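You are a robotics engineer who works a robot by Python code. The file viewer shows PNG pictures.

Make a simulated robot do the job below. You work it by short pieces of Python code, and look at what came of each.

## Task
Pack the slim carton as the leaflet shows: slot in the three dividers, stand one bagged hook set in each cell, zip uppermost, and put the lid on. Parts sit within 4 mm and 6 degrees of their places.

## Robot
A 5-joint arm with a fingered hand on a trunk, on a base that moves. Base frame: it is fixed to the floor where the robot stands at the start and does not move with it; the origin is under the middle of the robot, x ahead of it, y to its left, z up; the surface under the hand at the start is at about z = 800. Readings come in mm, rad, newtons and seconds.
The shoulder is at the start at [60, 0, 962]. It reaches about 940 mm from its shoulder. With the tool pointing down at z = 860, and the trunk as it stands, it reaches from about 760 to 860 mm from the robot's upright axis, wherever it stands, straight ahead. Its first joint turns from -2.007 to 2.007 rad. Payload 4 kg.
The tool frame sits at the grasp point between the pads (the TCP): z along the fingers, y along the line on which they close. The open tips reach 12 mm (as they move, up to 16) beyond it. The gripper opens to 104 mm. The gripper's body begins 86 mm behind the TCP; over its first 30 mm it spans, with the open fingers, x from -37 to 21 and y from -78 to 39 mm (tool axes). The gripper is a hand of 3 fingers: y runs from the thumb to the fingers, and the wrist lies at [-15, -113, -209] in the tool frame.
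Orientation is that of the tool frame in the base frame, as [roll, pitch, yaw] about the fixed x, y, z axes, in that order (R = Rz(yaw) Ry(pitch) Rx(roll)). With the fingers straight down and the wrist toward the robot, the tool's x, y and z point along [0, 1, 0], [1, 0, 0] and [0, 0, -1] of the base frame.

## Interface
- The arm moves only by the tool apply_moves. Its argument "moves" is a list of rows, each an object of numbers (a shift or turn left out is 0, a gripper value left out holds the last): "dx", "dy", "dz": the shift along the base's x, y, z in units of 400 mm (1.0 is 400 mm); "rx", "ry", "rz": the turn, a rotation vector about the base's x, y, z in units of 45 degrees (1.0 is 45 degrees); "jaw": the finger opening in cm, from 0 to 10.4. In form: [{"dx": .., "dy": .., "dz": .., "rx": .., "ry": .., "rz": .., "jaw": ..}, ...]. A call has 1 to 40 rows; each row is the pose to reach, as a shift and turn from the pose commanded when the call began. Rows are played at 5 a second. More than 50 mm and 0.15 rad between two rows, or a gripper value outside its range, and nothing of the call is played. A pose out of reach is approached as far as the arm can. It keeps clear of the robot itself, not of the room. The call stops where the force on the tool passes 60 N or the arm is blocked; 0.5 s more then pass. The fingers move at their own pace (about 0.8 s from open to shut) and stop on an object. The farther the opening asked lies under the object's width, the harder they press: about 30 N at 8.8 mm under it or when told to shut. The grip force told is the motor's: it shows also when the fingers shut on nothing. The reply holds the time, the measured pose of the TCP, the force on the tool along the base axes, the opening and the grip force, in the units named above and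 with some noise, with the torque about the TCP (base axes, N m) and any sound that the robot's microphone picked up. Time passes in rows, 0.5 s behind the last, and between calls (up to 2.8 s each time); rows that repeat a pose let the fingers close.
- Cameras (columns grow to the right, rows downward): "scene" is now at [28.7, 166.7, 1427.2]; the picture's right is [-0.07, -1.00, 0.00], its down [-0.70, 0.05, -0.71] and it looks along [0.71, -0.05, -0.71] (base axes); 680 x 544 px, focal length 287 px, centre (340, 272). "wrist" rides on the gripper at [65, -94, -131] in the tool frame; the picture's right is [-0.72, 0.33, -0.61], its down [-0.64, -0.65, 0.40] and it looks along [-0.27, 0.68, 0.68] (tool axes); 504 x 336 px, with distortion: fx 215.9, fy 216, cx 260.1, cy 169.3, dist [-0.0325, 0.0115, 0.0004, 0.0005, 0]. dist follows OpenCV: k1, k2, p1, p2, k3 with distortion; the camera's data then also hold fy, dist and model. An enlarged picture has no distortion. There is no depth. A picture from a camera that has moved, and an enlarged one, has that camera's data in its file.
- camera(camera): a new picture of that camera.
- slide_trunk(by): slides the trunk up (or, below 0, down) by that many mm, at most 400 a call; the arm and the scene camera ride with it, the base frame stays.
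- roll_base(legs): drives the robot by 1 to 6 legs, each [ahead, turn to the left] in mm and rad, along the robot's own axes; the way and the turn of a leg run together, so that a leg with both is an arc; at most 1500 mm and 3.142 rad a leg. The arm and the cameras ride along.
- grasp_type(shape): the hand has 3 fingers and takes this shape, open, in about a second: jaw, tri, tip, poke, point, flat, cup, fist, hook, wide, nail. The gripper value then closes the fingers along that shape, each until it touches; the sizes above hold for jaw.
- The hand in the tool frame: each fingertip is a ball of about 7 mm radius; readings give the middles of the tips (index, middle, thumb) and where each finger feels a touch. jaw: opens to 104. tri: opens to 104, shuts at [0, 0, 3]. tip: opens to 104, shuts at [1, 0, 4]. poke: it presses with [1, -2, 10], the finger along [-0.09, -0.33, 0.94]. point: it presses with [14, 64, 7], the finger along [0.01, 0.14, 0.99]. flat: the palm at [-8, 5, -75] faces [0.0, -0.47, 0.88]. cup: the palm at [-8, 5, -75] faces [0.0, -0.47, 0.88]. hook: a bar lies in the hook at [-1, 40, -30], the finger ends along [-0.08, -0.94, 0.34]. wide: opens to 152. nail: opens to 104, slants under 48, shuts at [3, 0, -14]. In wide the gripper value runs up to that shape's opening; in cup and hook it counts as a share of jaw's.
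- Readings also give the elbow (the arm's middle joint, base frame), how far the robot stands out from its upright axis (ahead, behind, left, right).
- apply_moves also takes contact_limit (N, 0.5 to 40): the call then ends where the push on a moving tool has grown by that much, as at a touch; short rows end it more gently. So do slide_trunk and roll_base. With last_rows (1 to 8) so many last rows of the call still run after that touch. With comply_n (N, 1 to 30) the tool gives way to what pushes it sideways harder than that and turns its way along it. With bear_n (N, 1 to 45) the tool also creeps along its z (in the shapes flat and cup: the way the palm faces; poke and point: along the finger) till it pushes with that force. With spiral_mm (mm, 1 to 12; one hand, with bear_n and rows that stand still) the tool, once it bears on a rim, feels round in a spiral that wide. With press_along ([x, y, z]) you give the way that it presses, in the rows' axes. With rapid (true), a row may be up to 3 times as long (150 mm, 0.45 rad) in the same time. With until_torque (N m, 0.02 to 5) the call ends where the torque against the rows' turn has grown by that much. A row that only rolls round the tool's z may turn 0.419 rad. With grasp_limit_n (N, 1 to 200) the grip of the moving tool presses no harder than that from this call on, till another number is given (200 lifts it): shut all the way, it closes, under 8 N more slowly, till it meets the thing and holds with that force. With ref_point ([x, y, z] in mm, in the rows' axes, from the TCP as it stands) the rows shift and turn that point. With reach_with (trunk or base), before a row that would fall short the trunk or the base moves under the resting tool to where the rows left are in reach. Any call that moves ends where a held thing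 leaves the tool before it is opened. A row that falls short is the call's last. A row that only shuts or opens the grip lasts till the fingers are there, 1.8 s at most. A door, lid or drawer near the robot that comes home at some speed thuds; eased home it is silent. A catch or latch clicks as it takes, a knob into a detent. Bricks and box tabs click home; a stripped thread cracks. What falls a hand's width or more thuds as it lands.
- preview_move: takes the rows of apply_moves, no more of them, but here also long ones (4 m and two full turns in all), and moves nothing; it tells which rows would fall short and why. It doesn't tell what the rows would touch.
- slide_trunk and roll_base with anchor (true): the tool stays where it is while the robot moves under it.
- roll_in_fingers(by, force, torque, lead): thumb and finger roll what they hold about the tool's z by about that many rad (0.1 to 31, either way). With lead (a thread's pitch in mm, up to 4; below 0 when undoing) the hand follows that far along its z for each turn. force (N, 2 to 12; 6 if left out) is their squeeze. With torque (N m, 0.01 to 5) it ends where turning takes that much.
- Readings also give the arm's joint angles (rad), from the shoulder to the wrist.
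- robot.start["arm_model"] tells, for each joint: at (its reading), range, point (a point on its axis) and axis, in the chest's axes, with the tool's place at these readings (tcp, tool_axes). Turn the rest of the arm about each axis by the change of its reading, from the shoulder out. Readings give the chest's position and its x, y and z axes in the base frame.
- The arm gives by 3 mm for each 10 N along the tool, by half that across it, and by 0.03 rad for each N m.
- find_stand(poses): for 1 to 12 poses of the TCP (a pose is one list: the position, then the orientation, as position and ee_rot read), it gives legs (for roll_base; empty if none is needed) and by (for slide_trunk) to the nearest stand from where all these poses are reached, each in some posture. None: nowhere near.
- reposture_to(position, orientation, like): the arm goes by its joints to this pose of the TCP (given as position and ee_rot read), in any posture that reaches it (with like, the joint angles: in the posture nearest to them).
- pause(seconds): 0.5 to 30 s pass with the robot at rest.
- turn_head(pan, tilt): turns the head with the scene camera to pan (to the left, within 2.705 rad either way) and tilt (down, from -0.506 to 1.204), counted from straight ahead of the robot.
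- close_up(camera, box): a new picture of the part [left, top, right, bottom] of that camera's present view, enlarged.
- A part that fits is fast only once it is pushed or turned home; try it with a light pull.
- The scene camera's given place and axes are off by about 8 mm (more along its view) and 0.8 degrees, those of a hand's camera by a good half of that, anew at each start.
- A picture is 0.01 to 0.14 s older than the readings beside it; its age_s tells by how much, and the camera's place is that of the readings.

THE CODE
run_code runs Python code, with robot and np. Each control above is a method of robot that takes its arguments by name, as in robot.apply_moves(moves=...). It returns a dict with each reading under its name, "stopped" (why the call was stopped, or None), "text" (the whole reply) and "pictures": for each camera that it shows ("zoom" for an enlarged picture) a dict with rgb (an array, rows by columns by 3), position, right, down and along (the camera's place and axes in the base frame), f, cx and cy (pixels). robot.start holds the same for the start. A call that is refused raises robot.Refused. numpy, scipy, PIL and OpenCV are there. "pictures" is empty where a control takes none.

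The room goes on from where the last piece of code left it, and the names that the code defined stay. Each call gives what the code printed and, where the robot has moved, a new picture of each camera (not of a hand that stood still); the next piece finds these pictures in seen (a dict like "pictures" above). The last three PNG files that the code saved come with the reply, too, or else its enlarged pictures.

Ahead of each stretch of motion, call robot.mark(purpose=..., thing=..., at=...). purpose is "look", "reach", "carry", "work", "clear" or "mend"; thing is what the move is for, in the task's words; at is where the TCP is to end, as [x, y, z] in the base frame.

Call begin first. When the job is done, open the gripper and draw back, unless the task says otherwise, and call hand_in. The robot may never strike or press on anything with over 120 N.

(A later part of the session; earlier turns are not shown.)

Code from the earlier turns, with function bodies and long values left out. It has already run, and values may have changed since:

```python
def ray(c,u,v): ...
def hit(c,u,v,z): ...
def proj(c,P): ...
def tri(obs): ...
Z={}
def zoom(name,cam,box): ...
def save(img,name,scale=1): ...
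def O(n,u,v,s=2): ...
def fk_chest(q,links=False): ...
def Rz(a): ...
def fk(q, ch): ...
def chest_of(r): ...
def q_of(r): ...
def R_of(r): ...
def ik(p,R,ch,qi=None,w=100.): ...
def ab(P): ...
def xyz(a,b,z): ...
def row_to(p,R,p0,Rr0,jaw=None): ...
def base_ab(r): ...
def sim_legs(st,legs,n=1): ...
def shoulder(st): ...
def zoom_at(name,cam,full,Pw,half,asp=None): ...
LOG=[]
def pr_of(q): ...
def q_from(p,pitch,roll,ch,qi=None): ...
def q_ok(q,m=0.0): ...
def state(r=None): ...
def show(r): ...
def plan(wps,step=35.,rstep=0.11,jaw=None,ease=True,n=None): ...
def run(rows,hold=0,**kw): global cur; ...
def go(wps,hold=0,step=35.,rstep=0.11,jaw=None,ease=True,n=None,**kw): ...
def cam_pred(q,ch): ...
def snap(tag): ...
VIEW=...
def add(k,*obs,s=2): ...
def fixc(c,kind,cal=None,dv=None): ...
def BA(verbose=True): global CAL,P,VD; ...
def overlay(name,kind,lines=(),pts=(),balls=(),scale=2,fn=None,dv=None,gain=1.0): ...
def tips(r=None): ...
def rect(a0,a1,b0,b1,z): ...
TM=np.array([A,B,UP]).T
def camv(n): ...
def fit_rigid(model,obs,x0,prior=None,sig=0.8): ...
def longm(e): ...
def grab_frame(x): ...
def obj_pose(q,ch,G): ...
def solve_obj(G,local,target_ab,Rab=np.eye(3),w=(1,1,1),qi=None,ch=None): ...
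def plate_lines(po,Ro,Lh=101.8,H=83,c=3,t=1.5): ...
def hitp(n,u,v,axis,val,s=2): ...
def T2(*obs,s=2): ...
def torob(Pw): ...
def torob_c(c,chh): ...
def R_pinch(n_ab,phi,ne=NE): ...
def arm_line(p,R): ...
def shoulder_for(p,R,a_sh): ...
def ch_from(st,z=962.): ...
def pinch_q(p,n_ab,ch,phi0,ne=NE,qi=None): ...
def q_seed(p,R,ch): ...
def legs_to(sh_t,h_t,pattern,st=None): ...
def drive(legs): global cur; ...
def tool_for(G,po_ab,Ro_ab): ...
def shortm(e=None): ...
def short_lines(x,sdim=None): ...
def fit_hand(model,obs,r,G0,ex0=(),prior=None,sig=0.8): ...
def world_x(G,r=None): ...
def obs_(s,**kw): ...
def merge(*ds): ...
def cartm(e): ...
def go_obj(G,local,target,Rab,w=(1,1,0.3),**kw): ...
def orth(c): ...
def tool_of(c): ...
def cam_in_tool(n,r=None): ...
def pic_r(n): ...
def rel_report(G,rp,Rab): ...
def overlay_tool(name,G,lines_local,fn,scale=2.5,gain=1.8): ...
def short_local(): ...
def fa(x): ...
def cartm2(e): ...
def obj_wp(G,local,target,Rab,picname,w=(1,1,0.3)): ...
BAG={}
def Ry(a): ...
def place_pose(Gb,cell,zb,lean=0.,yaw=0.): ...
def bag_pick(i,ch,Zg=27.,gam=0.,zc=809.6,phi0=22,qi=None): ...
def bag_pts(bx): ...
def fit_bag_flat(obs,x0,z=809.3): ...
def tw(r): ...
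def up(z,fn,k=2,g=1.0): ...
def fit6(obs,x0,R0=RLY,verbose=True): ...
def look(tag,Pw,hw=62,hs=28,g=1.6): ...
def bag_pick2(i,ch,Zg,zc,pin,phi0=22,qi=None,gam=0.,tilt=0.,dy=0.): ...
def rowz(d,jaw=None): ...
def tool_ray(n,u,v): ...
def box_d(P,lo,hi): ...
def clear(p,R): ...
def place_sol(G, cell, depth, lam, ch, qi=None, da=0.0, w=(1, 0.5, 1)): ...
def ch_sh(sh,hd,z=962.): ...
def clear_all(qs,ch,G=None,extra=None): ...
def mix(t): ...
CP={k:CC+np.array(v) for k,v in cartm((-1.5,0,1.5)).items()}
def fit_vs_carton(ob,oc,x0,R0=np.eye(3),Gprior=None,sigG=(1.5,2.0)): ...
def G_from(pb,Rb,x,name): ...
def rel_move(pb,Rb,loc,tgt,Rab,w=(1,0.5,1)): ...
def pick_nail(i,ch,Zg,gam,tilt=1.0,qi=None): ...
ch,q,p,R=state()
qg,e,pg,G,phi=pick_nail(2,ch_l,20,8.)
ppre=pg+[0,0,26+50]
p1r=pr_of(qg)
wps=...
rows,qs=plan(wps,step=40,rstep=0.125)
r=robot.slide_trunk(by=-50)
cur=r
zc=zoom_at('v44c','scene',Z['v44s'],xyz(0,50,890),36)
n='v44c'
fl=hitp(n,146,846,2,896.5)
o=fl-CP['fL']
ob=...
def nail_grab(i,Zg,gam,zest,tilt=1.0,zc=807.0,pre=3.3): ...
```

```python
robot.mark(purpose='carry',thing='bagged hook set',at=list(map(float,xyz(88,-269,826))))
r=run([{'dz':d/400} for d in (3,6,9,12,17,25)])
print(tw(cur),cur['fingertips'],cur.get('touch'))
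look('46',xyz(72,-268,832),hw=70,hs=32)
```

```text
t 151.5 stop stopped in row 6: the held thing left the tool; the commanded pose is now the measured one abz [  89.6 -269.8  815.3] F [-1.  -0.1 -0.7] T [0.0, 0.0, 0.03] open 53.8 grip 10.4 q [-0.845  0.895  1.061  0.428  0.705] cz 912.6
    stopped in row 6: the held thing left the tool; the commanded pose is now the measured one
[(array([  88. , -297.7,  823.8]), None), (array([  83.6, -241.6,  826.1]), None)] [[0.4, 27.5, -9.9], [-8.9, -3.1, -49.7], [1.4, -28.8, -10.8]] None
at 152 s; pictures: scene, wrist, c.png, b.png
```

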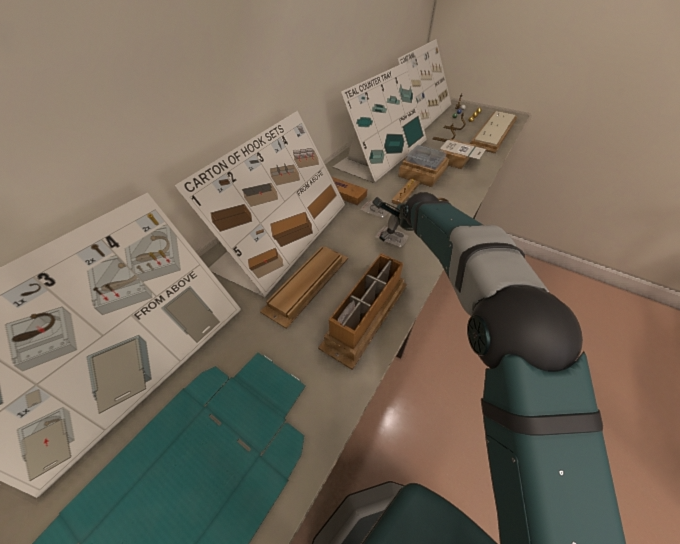

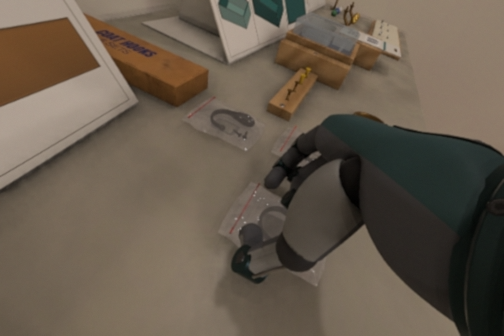

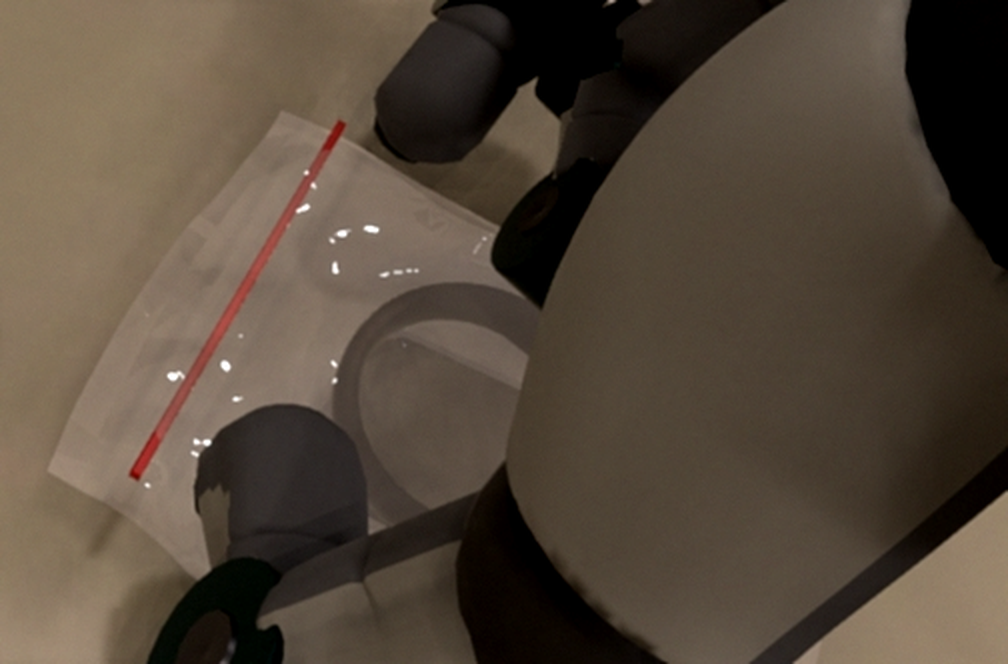

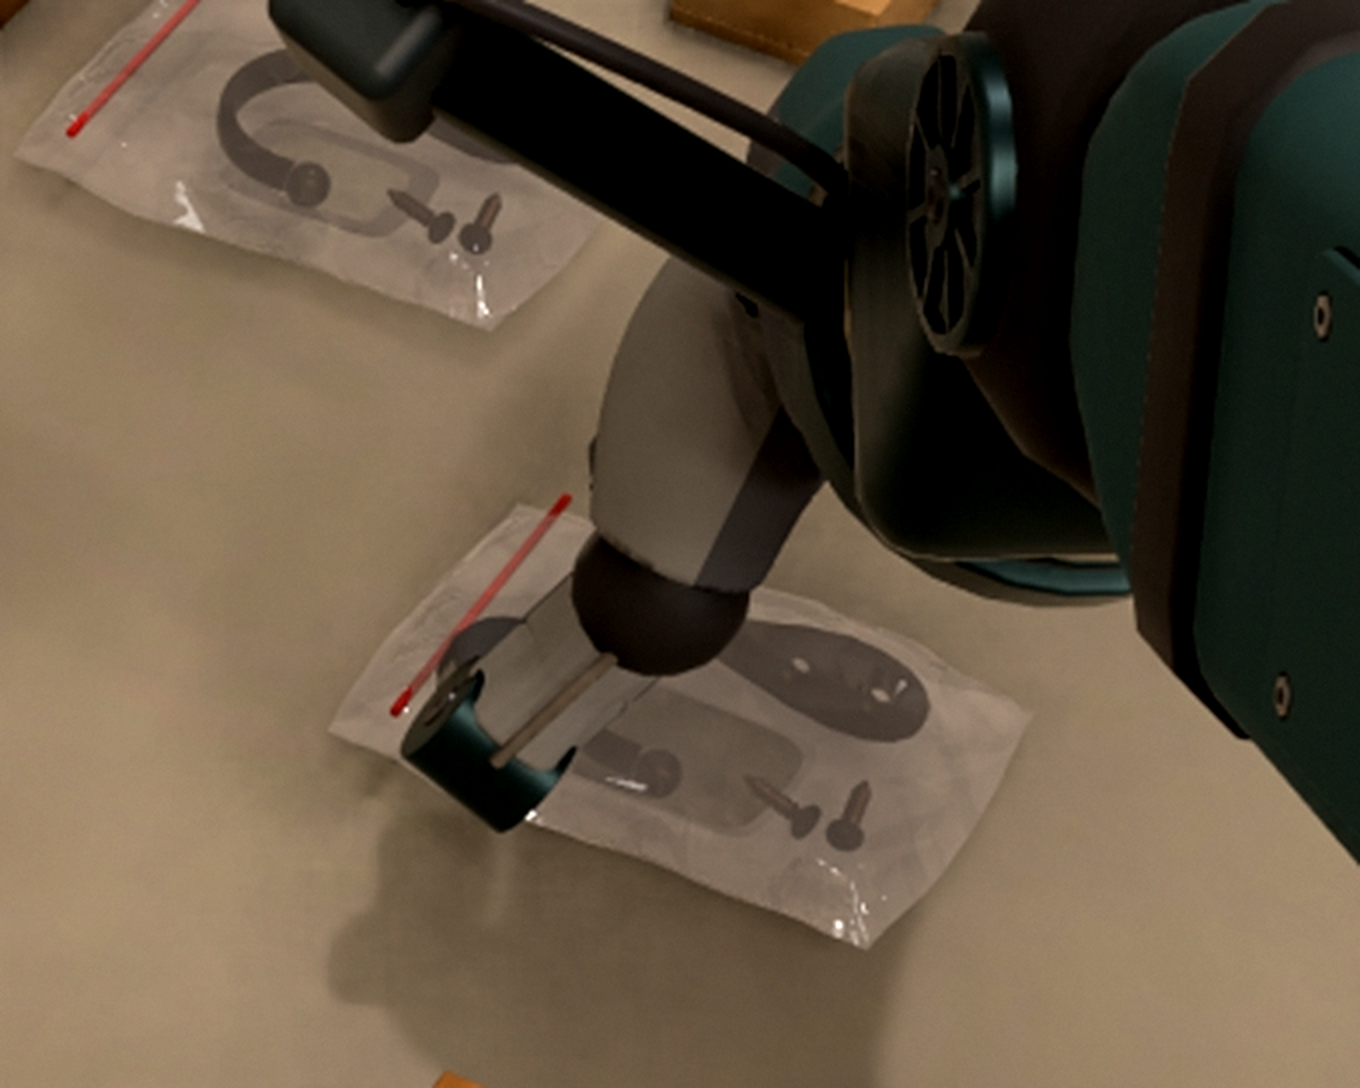

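```python
ob=obs_(2,zL=[('v46a',134,477),('v46h',396,712)],zR=[('v46a',342,122),('v46h',567,497)],tl=[('v46a',48,470),('v46h',329,729)],tr=[('v46a',281,111),('v46h',518,504)],bl=[('v46h',868,948)],br=[('v46h',1034,713)],ball=[('v46h',657,774)])
pb,Rb=fit6(ob,[63,-268,810,0,0,0]); BAG[2]=fit_bag_flat(ob,BAG[2]); print(ab(pic_r('v46a')['position']), ab(state()[2]))
ch,q,p,R=state()
for gam in (0,3,6,9):
    qg,e,pg,G,phi=pick_nail(2,ch,13,gam,tilt=0.,qi=q); print(gam,round(phi,1),ab(pg).round(1))
```

```text
pos [  65.3 -269.5  810. ] rot deg [ 0.1 -0.3  1. ] off [-0.1  1.1 -0.1] res [-0.  -0.1 -0.4  0.3 -0.1 -0.5  0.9 -0.2  0.3  0.6  0.6 -0.3 -0.3  0.  -0.   0.7 -0.5  0.4 -0.7 -0.2  0.2 -0.7 -0.1  0.7 -0.1]
bag [  65.5 -269.4] 0.7 [-1.4  0.5 -0.  -0.6 -0.7  1.   2.  -0.8 -0.7  1.2  1.2 -1.2 -0.5  1.5  1.3  0.1 -0.7 -1.  -0.  -1.2  0.4 -1.8]
[  89.145 -269.578  814.24 ] [  90.135 -268.323  814.612]
0 31.9 [  83.2 -269.8  804.5]
3 28.2 [  82.6 -269.6  804.2]
6 24.9 [  82.1 -269.4  804. ]
9 21.8 [  81.7 -269.3  803.8]
at 152 s; pictures: none, as the robot has not moved
```

```python
PINO=np.array([0.3,-0.1,-4.5])  # middle between the tips at 61 mm opening
def pose_line(c_ab,yaw,ch,qi,pin=PINO):
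    """tips' middle at c_ab, pinch line level and square to a bag of this yaw"""
    n=Rz(yaw)@[0,-1,0]; pc=xyz(*c_ab); p=pc.copy(); q=qi
    for it in range(4):
        q,e=pinch_q(p,n,ch,np.radians(22),ne=np.array([0,1.,0]),qi=q); R=fk(q,ch)[1]; p=pc-R@pin
    return (p,*pr_of(q)),q,np.degrees(np.arccos(-R[2,2]))
def yaw_for(i,ch,qi,phi_t=20.,Zg=13.):
    from scipy.optimize import brentq
    bx=BAG[i]
    f=lambda y: pose_line(np.r_[bx[:2]+[Zg,8],811],y,ch,qi)[2]-phi_t
    return brentq(f,bx[2]-0.05,bx[2]+0.5)
def nudge_plan(i,yt,ch,qi,Zi=27.,Zcor=-46.,zb=812.0,Zg=13.):
    bx=BAG[i]; dy=yt-bx[2]; Rb=Rz(bx[2])[:2,:2]; Rn=Rz(yt)[:2,:2]
    cor=bx[:2]+Rb@[Zcor,0]; cn=cor+Rn@[-Zcor,0]
    half=Rn@[0,38.6]
    i0=bx[:2]+Rb@[Zi,-35.0]; i1=cn+Rn@[Zi,-31.0]
    c0=i0+half; c1=i1+half; c2=cn+Rn@[Zg+0.5,0]
    W=[pose_line(np.r_[c,z],yt,ch,qi)[0] for c,z in [(c0,zb+11),(c0,zb),(c1,zb),(c2,zb+1)]]
    print('c0',c0.round(1),'c1',c1.round(1),'c2',c2.round(1),'bag ->',cn.round(1),np.degrees(yt).round(1))
    return W,np.r_[cn,yt]
ch,q,p,R=state(); yt=yaw_for(2,ch,q); W,bn=nudge_plan(2,yt,ch,q)
def rows_of(W,jaw,ch,q,p,R,dz=0.):
    rows=[]; qi=q
    for k,w_ in enumerate(W):
        qi,e=q_from(np.array(w_[0])+[0,0,dz],w_[1],w_[2],ch,qi); assert e<0.5 and q_ok(qi)
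        rows.append(row_to(*fk(qi,ch),p,R,jaw[k] if hasattr(jaw,'__len__') else jaw))
    return rows
def lerp(w0,w1,t): return tuple(np.array(a_)*(1-t)+np.array(b_)*t for a_,b_ in zip(w0,w1))
w0=(p,*pr_of(q))
seq=[lerp(w0,W[0],0.5),W[0],lerp(W[0],W[1],0.6),W[1],lerp(W[1],W[2],0.35),lerp(W[1],W[2],0.7),W[2],W[2],W[3]]
seq[0]=(seq[0][0]+[0,0,3],*seq[0][1:]); seq[1]=(seq[1][0]+[0,0,2],*seq[1][1:])
rows=rows_of(seq,6.15,ch,q,p,R)
robot.mark(purpose='mend',thing='bagged hook set',at=list(map(float,W[3][0])))
r=run(rows); print(tw(cur))
look('47',xyz(72,-262,812),hw=70,hs=32)
```

```text
c0 [  85.  -266.3] c1 [  89.3 -247.6] c2 [  77.7 -257.8] bag -> [  64.5 -260.6] 11.9
t 154.1 stop None abz [  78.6 -257.9  808.6] F [-0.4 -0.6 -0.4] T [0.02, 0.0, -0.01] open 61.2 grip 0.0 q [-0.845  0.874  1.091  0.457  0.546] cz 912.6
[(array([  85.2, -294.9,  812.2]), None), (array([  69.4, -220. ,  813.3]), None)]
at 154 s; pictures: scene, wrist, c.png, b.png
```

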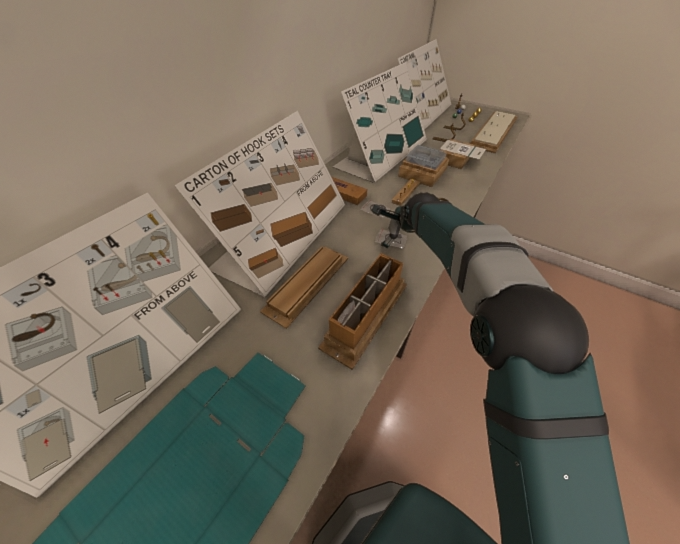

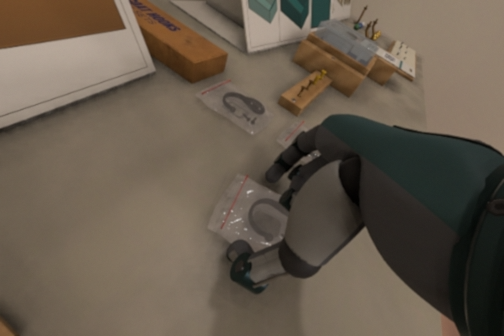

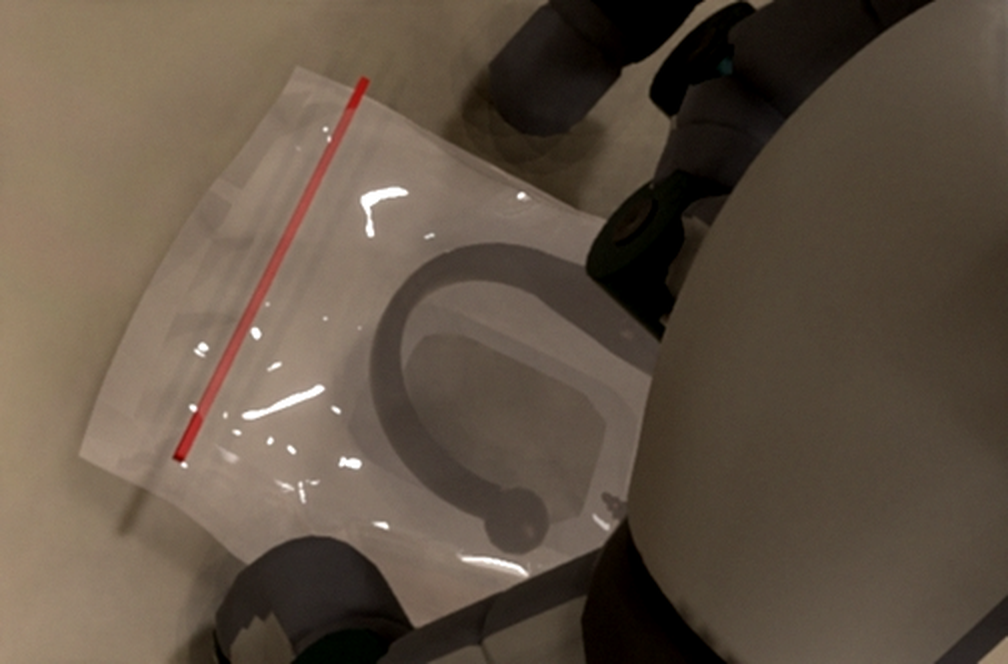

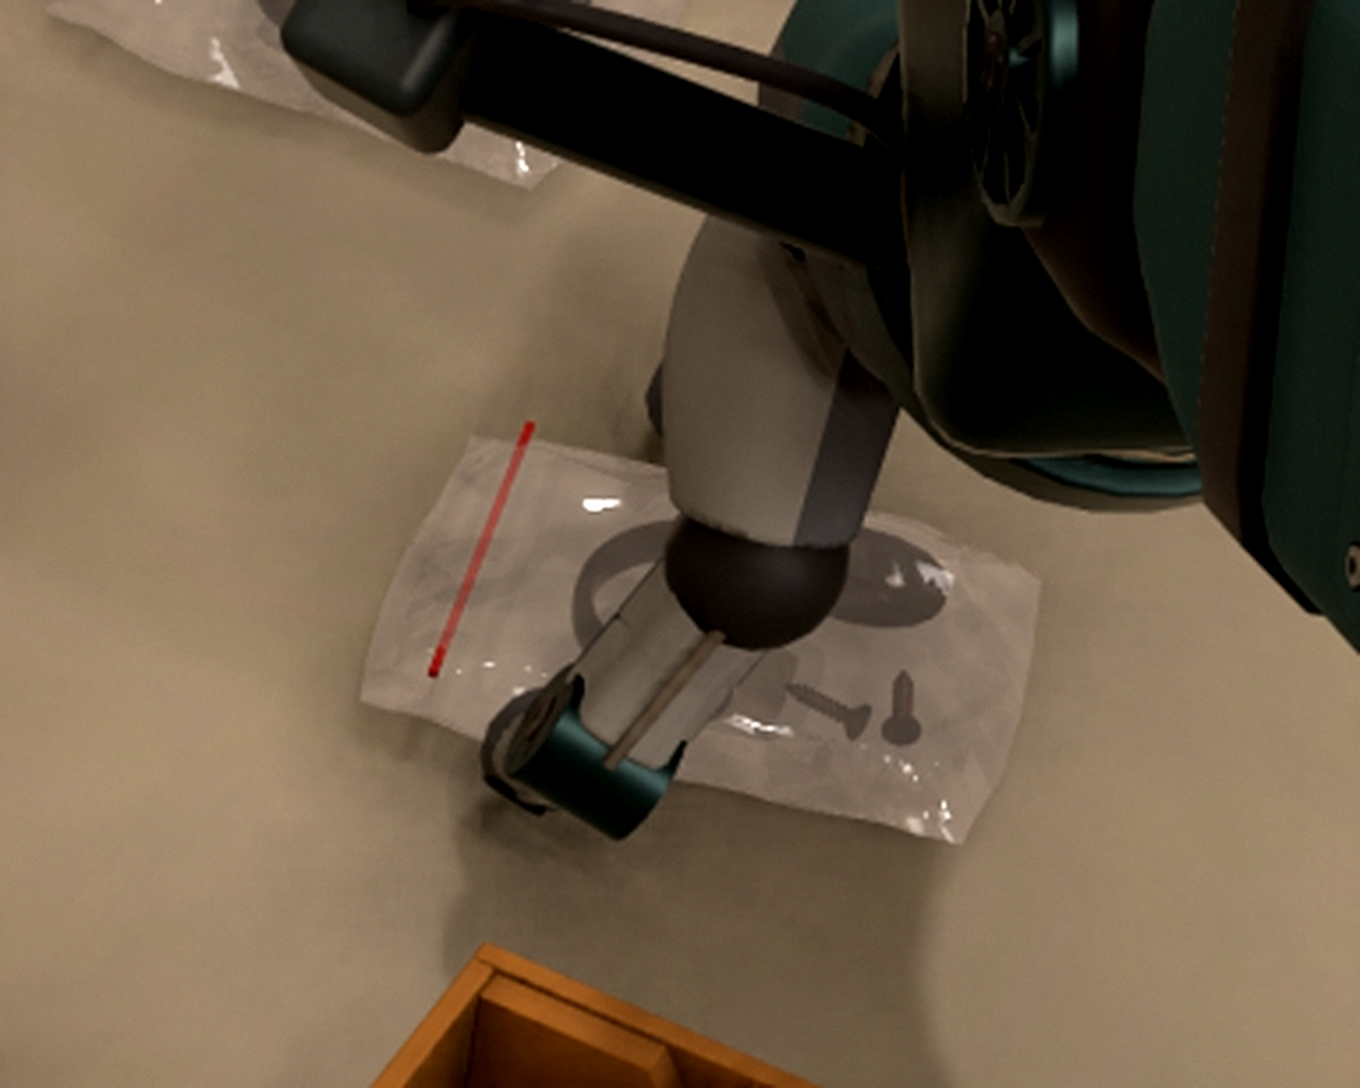

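```python
ob=obs_(2,zL=[('v47a',180,459),('v47h',434,674)],zR=[('v47a',364,80),('v47h',530,425)],tl=[('v47a',79,455),('v47h',361,700)],tr=[('v47a',297,67),('v47h',471,436)],bl=[('v47h',963,844)],br=[('v47h',1041,581)],ball=[('v47a',517,520)])
pb,Rb=fit6(ob,[63,-268,810,0,0,0.2]); print(ab(pic_r('v47a')['position']), ab(state()[2]))
rp=pic_r('v47a'); Rt=R_of(rp); pt=np.array(rp['position'])
G=(Rt.T@(xyz(*pb)-pt),Rt.T@TM@Rb)
for k in (0,2): print('tip in bag frame',G[1].T@(np.array(cur['fingertips'][k])-G[0]))
```

```text
pos [  63.6 -258.   810.7] rot deg [ 0.4 -0.4 13.6] off [-1.3  1.7  0.1] res [-0.7 -0.3 -0.1 -0.1  0.7 -0.8  0.8 -0.4  0.9  0.1  1.1 -0.7 -0.8  0.3  0.2  1.7 -0.9  0.7 -1.1 -1.3 -0.   0.8 -0.9  1.1  0.1]
[  77.887 -257.798  808.53 ] [  78.226 -257.559  808.545]
tip in bag frame [ -1.652 -40.61   11.588]
tip in bag frame [-2.167 35.857 13.925]
at 154 s; pictures: none, as the robot has not moved
```

```python
BAG[2]=np.r_[pb[:2],np.radians(13.6)]
def nail_close(i,Zg,gam,zest,zc=806.8,pre=2.8,lim=10):
    ch,q,p,R=state()
    qg,e,pg,G,phi=pick_nail(i,ch,Zg,gam,tilt=0.,qi=q); Rg=fk(qg,ch)[1]; zt=Rg[:,2]
    dz=p[2]-zest
    Pc=pg+zt*(zc-pg[2])/zt[2]+[0,0,dz]
    pr=pr_of(qg); K=[(Pc+[0,0,0.8],6.15),(Pc+zt*pre,6.15),(Pc+zt*(pre+1.9),5.75),(Pc+zt*(pre+3.7),5.4),(Pc+zt*(pre+5.1),5.05),(Pc+zt*(pre+5.5),4.7)]
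    rows=[]; qi=q
    for P_,j in K:
        qi,e=q_from(P_,pr[0],pr[1],ch,qi); rows.append(row_to(*fk(qi,ch),p,R,j))
    print('phi',round(phi,1),'Pc',ab(Pc).round(1))
    robot.mark(purpose='reach',thing='bagged hook set',at=list(map(float,pg)))
    r=run(rows,grasp_limit_n=lim); print(tw(cur),cur['fingertips'],cur.get('touch')); return G
G2=nail_close(2,12.5,-1.2,808.55,lim=9)
if cur['force'][2]>2.5 and cur['finger_force']>2:
    robot.mark(purpose='carry',thing='bagged hook set',at=list(map(float,np.array(cur['position'])+[0,0,9])))
    r=run([{'dz':d/400} for d in (3,6,9.5)])
    print(tw(cur),cur['fingertips'],cur.get('touch'))
look('48',xyz(72,-258,815),hw=70,hs=32)
```

```text
phi 19.7 Pc [  77.6 -255.3  806.8]
t 155.5 stop None abz [  80.5 -256.6  801.5] F [-0.5  0.8  5.9] T [0.03, 0.05, 0.03] open 56.6 grip 5.3 q [-0.85   0.88   1.105  0.429  0.538] cz 912.7
    touch: [[-0.9, 28.0, -4.5], -, [-0.3, -30.6, -2.8]]
[(array([  85.6, -289.1,  807.9]), array([-1.4,  4.7, -2.3])), (array([  71. , -223.2,  810.6]), array([ 1.6, -3.8, -6.8]))] [[0.2, 32.9, -6.5], [-9.5, -3.9, -52.9], [1.3, -34.6, -9.5]] [[-0.9, 28.0, -4.5], None, [-0.3, -30.6, -2.8]]
t 156.6 stop None abz [  81.1 -256.3  807.6] F [0.5 0.1 0. ] T [0.02, -0.01, 0.0] open 55.5 grip 6.9 q [-0.848  0.871  1.098  0.445  0.538] cz 913.8
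    touch: [[-4.4, 28.3, -2.8], -, [-3.0, -28.4, -1.4]]
[(array([  84.8, -286.7,  816.3]), array([-2.5,  1.6, -7.4])), (array([  72.3, -225.7,  814.9]), array([-0.5, -3.6, -7.3]))] [[0.1, 30.5, -9.0], [-9.2, -3.8, -54.7], [0.7, -31.8, -7.8]] [[-4.4, 28.3, -2.8], None, [-3.0, -28.4, -1.4]]
at 157 s; pictures: scene, wrist, c.png, b.png
```

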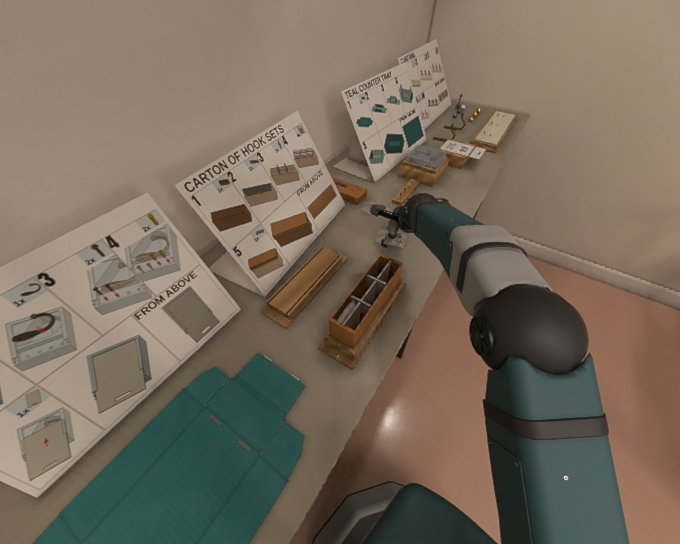

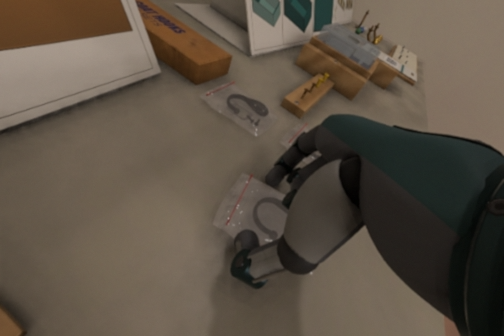

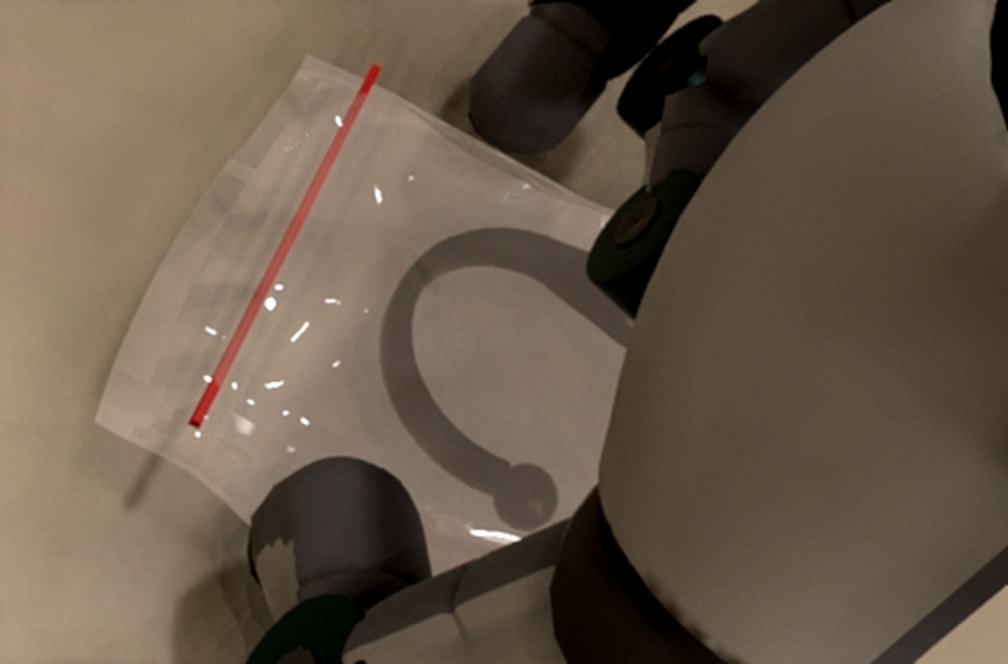

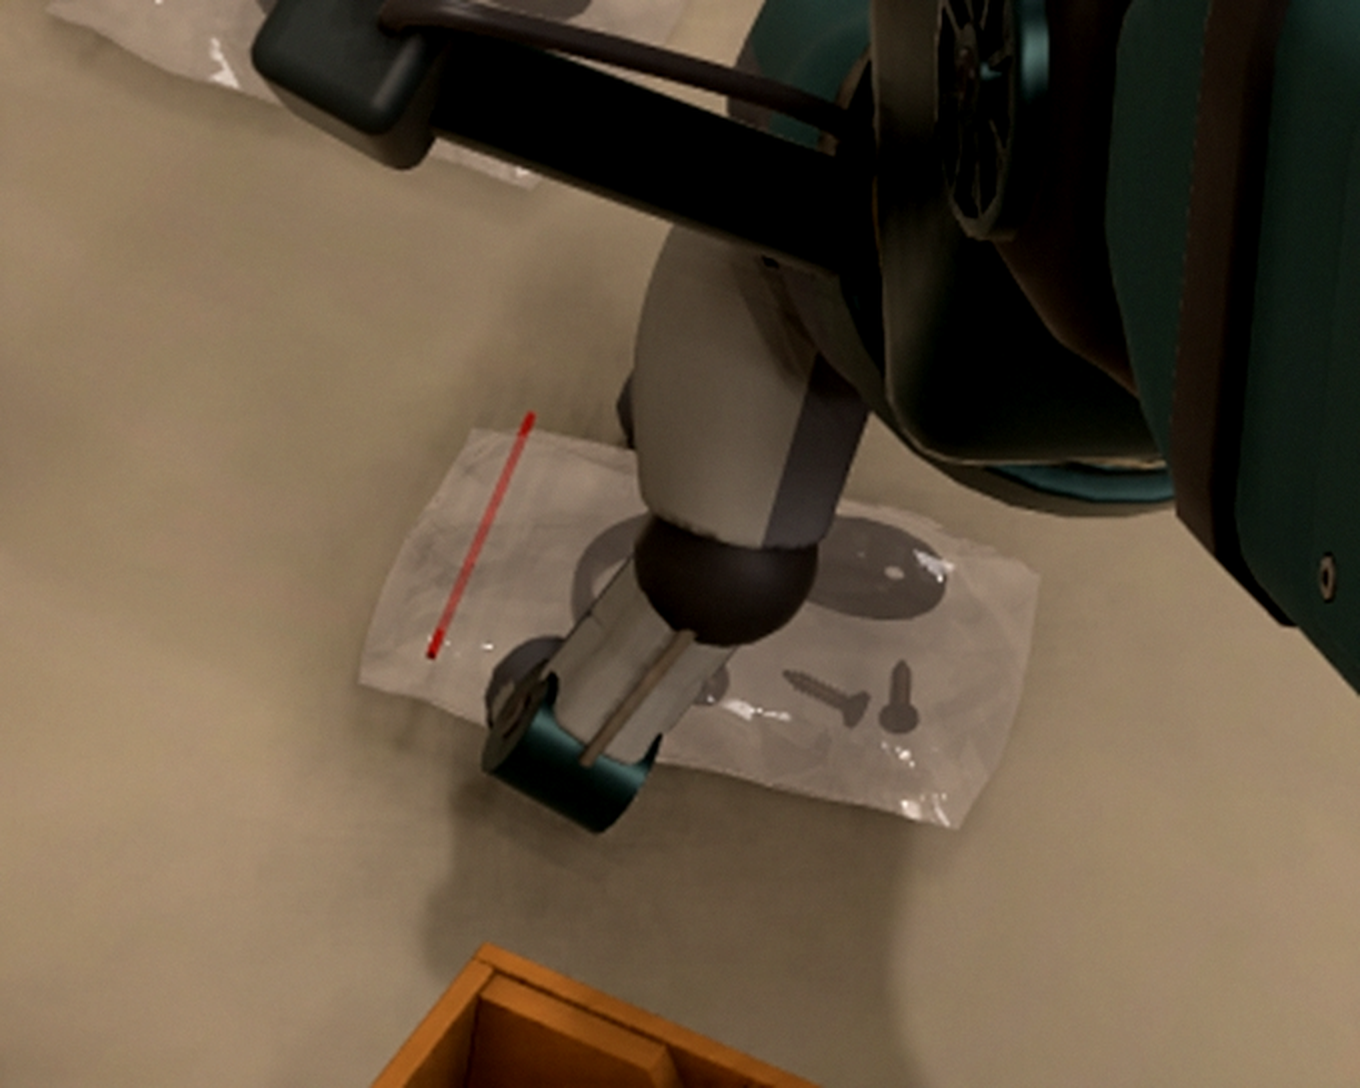

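```python
ob=obs_(2,zL=[('v48a',195,425),('v48h',432,656)],zR=[('v48a',376,67),('v48h',531,414)],tl=[('v48a',95,420),('v48h',359,682)],tr=[('v48a',306,55),('v48h',472,430)],bl=[('v48h',958,829)],br=[('v48h',1041,574)],ball=[('v48a',525,496)])
pb,Rb=fit6(ob,[63,-258,812,0,0,0.2])
def inhand(pb,Rb,n):
    rp=pic_r(n); Rt=R_of(rp); pt=np.array(rp['position'])
    G=(Rt.T@(xyz(*pb)-pt),Rt.T@TM@Rb); print('G',G[0].round(1),'rel lean',np.degrees(np.arcsin(G[1][2,2])).round(1),'skew',np.degrees(np.arcsin(G[1][1,2])).round(1),'tilt',np.degrees(np.arcsin(G[1][1,0])).round(1))
    for k in (0,2): print('tip',(G[1].T@(np.array(cur['fingertips'][k])-G[0])).round(1),'touch',None if not cur.get('touch') or cur['touch'][k] is None else (G[1].T@(np.array(cur['touch'][k])-G[0])).round(1))
    return G
G2=inhand(pb,Rb,'v48a')
```

```text
pos [  63.9 -259.6  810. ] rot deg [ 1.6  0.  13. ] off [-0.4  1.4  1. ] res [-0.6 -0.6 -0.1 -0.1  0.1 -1.   0.7  0.7  0.5  0.4  1.1 -0.5  0.2  0.2  0.3  0.7 -0.3  0.3 -1.6 -1.  -0.1  0.9 -0.3  0.9  0.7]
G [-14.7   0.1  -8.1] rel lean 19.7 skew -0.5 tilt -1.9
tip [ -6.8 -30.3  13.3] touch [  0.6 -28.3  11.2]
tip [-3.8 31.9 14.9] touch [ 3.4 28.3 13.5]
at 157 s; pictures: none, as the robot has not moved
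```

```python
robot.mark(purpose='carry',thing='bagged hook set',at=list(map(float,np.array(cur['position'])+[0,0,26])))
r=run([{'dz':d/400} for d in (4,12,26)])
print(tw(cur),cur['fingertips'],cur.get('touch'))
look('49',xyz(72,-258,841),hw=70,hs=32)
```

```text
t 157.8 stop stopped in row 3: the held thing left the tool; the commanded pose is now the measured one abz [  81.1 -256.5  827.2] F [-0.3  0.6  0.6] T [-0.05, 0.01, -0.01] open 38.8 grip 8.9 q [-0.848  0.85   1.08   0.485  0.538] cz 913.8
    stopped in row 3: the held thing left the tool; the commanded pose is now the measured one
[(array([  83.3, -282.8,  842.5]), None), (array([  71.1, -231.2,  840.2]), None)] [[1.9, 26.2, -15.4], [-9.0, -4.4, -50.1], [0.5, -26.8, -13.9]] None
at 158 s; pictures: scene, wrist, c.png, b.png
```

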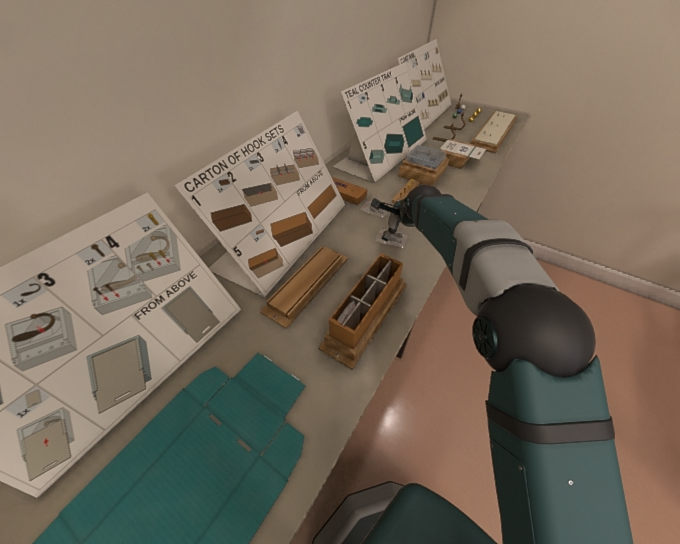

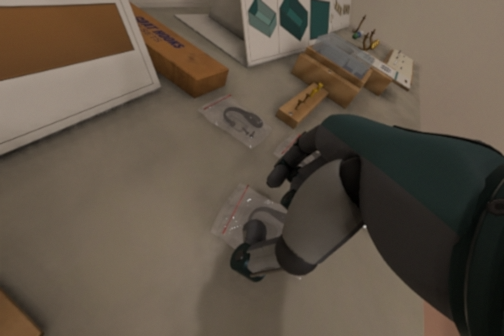

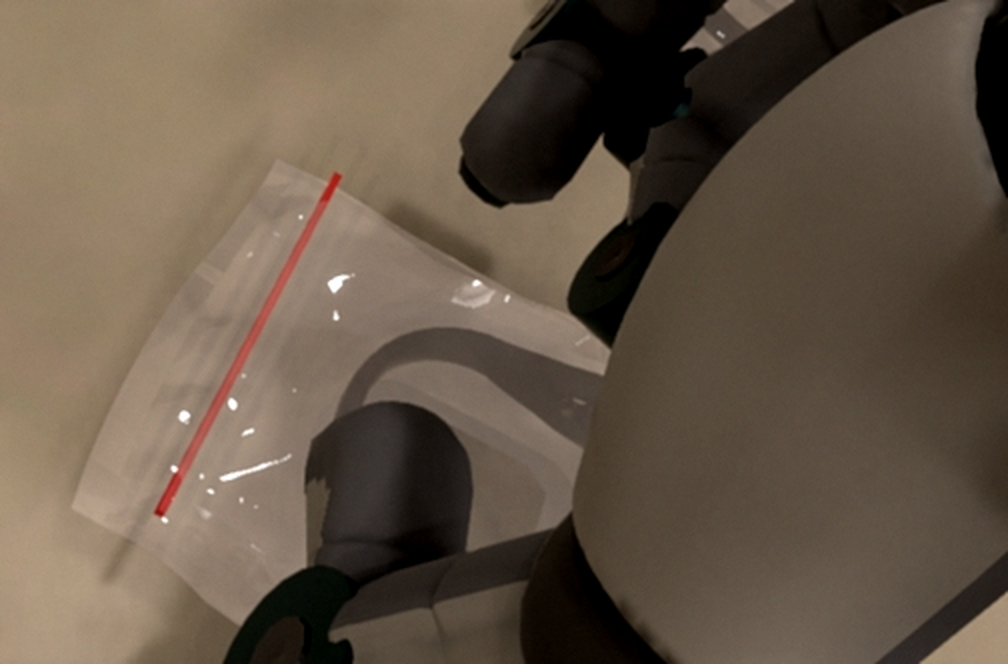

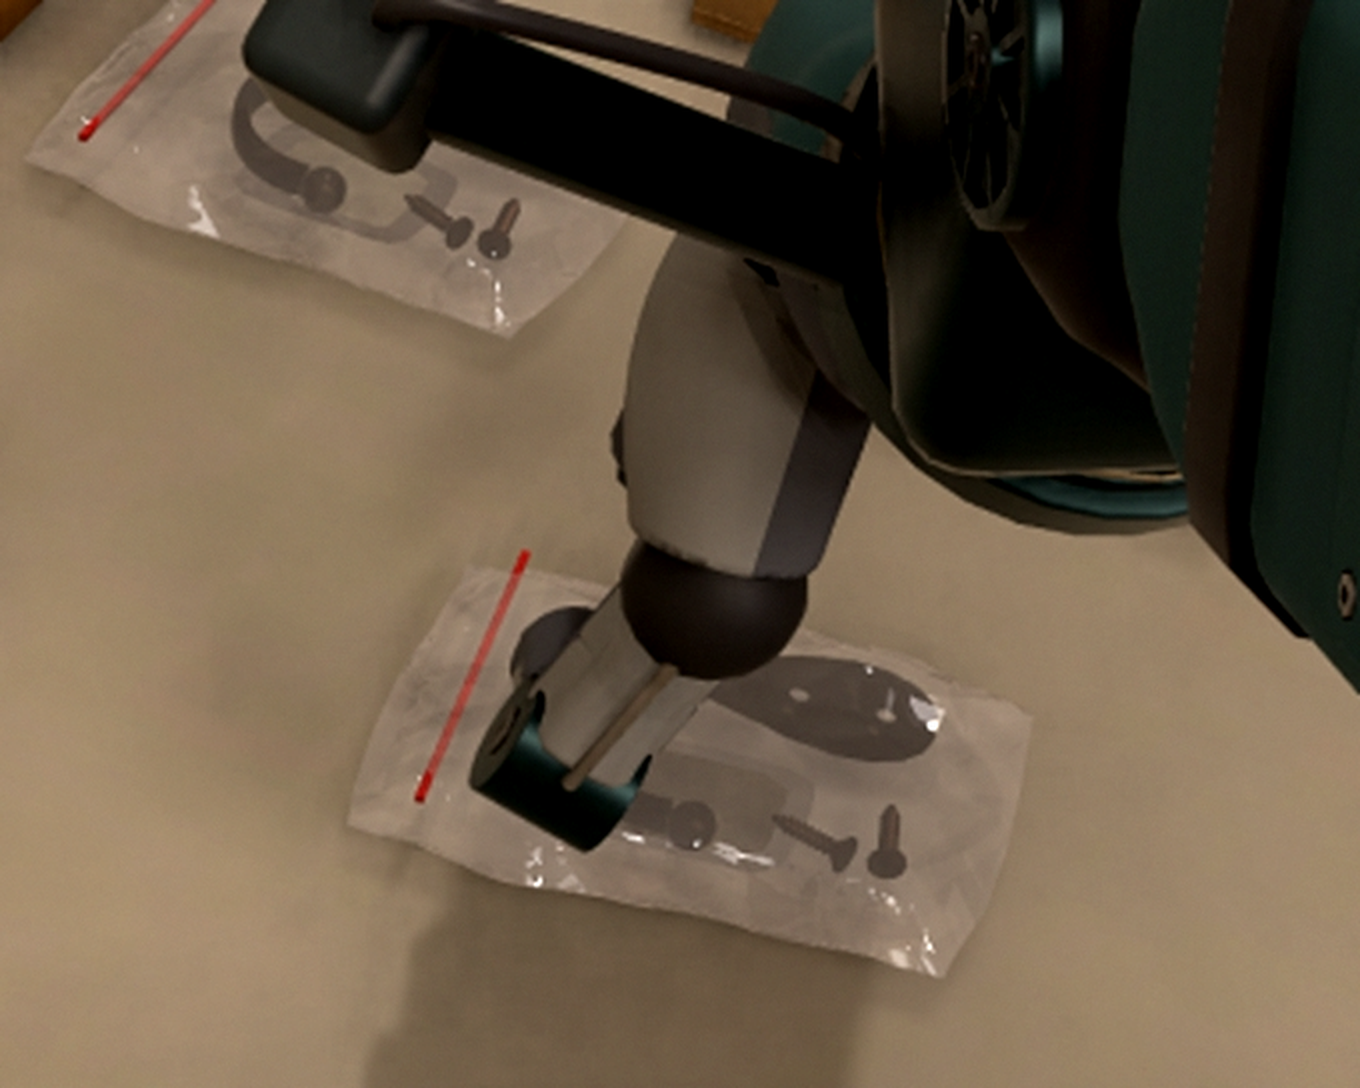

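```python
ob=obs_(2,zL=[('v49a',160,515),('v49h',420,799)],zR=[('v49a',337,175),('v49h',525,553)],tl=[('v49a',72,508),('v49h',347,824)],tr=[('v49a',276,160),('v49h',468,566)],bl=[('v49h',942,976)],br=[('v49h',1034,716)],ball=[('v49h',690,825)])
pb,Rb=fit6(ob,[63,-258,810,0,0,0.2]); BAG[2]=fit_bag_flat(ob,BAG[2]); print(ab(pic_r('v49a')['position']), ab(state()[2]), ab(np.array(cur['position'])))
```

```text
pos [  62.8 -262.   810.1] rot deg [ 0.3 -0.1 12. ] off [0.2 1.5 0.7] res [-0.9 -0.1 -0.4 -0.2  0.7 -0.7  0.9  0.2  0.1  0.4  1.1 -0.7  0.1  0.4 -0.1  1.  -0.2  0.6 -1.7 -1.   0.4  0.   0.1  1.   0.5]
bag [  63.3 -262.2] 11.9 [-3.  -0.9  0.9  0.4 -0.9 -0.9  2.3  0.3 -1.7 -0.4  2.5 -0.2 -1.2  0.1  1.5  1.   0.4  0.6 -0.8 -1.4  1.3  0.3]
[  79.643 -256.108  826.341] [  80.839 -256.054  829.34 ] [  81.098 -256.534  827.2  ]
at 158 s; pictures: none, as the robot has not moved
```

```python
BAG[2]=np.array([63.5,-262.0,np.radians(12.0)])
def nail_grab(i,Zg,gam,zest,tilt=0.7,zc=806.8,pre=2.6,lim=12,high=True):
    ch,q,p,R=state()
    qg,e,pg,G,phi=pick_nail(i,ch,Zg,gam,tilt=tilt,qi=q); Rg=fk(qg,ch)[1]; zt=Rg[:,2]
    dz=p[2]-zest
    Pc=pg+zt*(zc-pg[2])/zt[2]+[0,0,dz]
    pr=pr_of(qg); K=[(Pc+[0,0,0.8],6.15),(Pc+zt*pre,6.15),(Pc+zt*(pre+1.9),5.75),(Pc+zt*(pre+3.7),5.4),(Pc+zt*(pre+5.1),5.05),(Pc+zt*(pre+5.5),4.7)]
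    if high: K=[(np.r_[Pc[:2],0.75*p[2]+0.25*Pc[2]],6.15),(Pc+[0,0,7],6.15)]+K
    rows=[]; qi=q
    for P_,j in K:
        qi,e=q_from(P_,pr[0],pr[1],ch,qi); rows.append(row_to(*fk(qi,ch),p,R,j))
    print('phi',round(phi,1),'Pc',ab(Pc).round(1))
    robot.mark(purpose='reach',thing='bagged hook set',at=list(map(float,pg)))
    r=run(rows,grasp_limit_n=lim); print(tw(cur),cur['fingertips'],cur.get('touch')); return G
G2=nail_grab(2,14,0.,827.6)
r=run([{'jaw':4.7}]*8,bear_n=1,press_along=[0,0,-1])
print(tw(cur),cur['fingertips'],cur.get('touch'))
look('50',xyz(72,-260,812),hw=70,hs=32)
```

```text
phi 19.6 Pc [  78.9 -259.3  808.5]
t 160.1 stop None abz [  82.  -258.8  803.1] F [-0.5  0.9  5.7] T [0.0, 0.03, 0.02] open 57.2 grip 4.9 q [-0.846  0.895  1.068  0.466  0.543] cz 913.8
    touch: [[-1.8, 28.3, -2.5], -, [-0.5, -30.9, -2.3]]
[(array([  87.8, -291. ,  809.1]), array([-2.3,  4. , -4.6])), (array([  72.2, -225.1,  812.2]), array([ 2.2, -3.8, -6.8]))] [[1.1, 32.6, -6.4], [-8.8, -4.6, -51.2], [0.5, -35.1, -9.1]] [[-1.8, 28.3, -2.5], None, [-0.5, -30.9, -2.3]]
t 161.9 stop None abz [  82.  -258.9  803.4] F [-0.1  0.   1.2] T [-0.01, 0.01, -0.03] open 57.2 grip 5.1 q [-0.846  0.895  1.066  0.469  0.543] cz 913.8
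    mean force: [-0.15, 0.21, 1.67]
    touch: [[0.9, 27.9, -5.3], -, [0.2, -29.9, -6.1]]
[(array([  87.2, -291.8,  809.5]), array([-0.2,  5.4, -1.2])), (array([  72.2, -225.2,  812.6]), array([ 1.8, -4.9, -3. ]))] [[0.5, 33.2, -6.8], [-8.8, -4.6, -51.2], [0.5, -35.1, -9.1]] [[0.9, 27.9, -5.3], None, [0.2, -29.9, -6.1]]
at 162 s; pictures: scene, wrist, c.png, b.png
```

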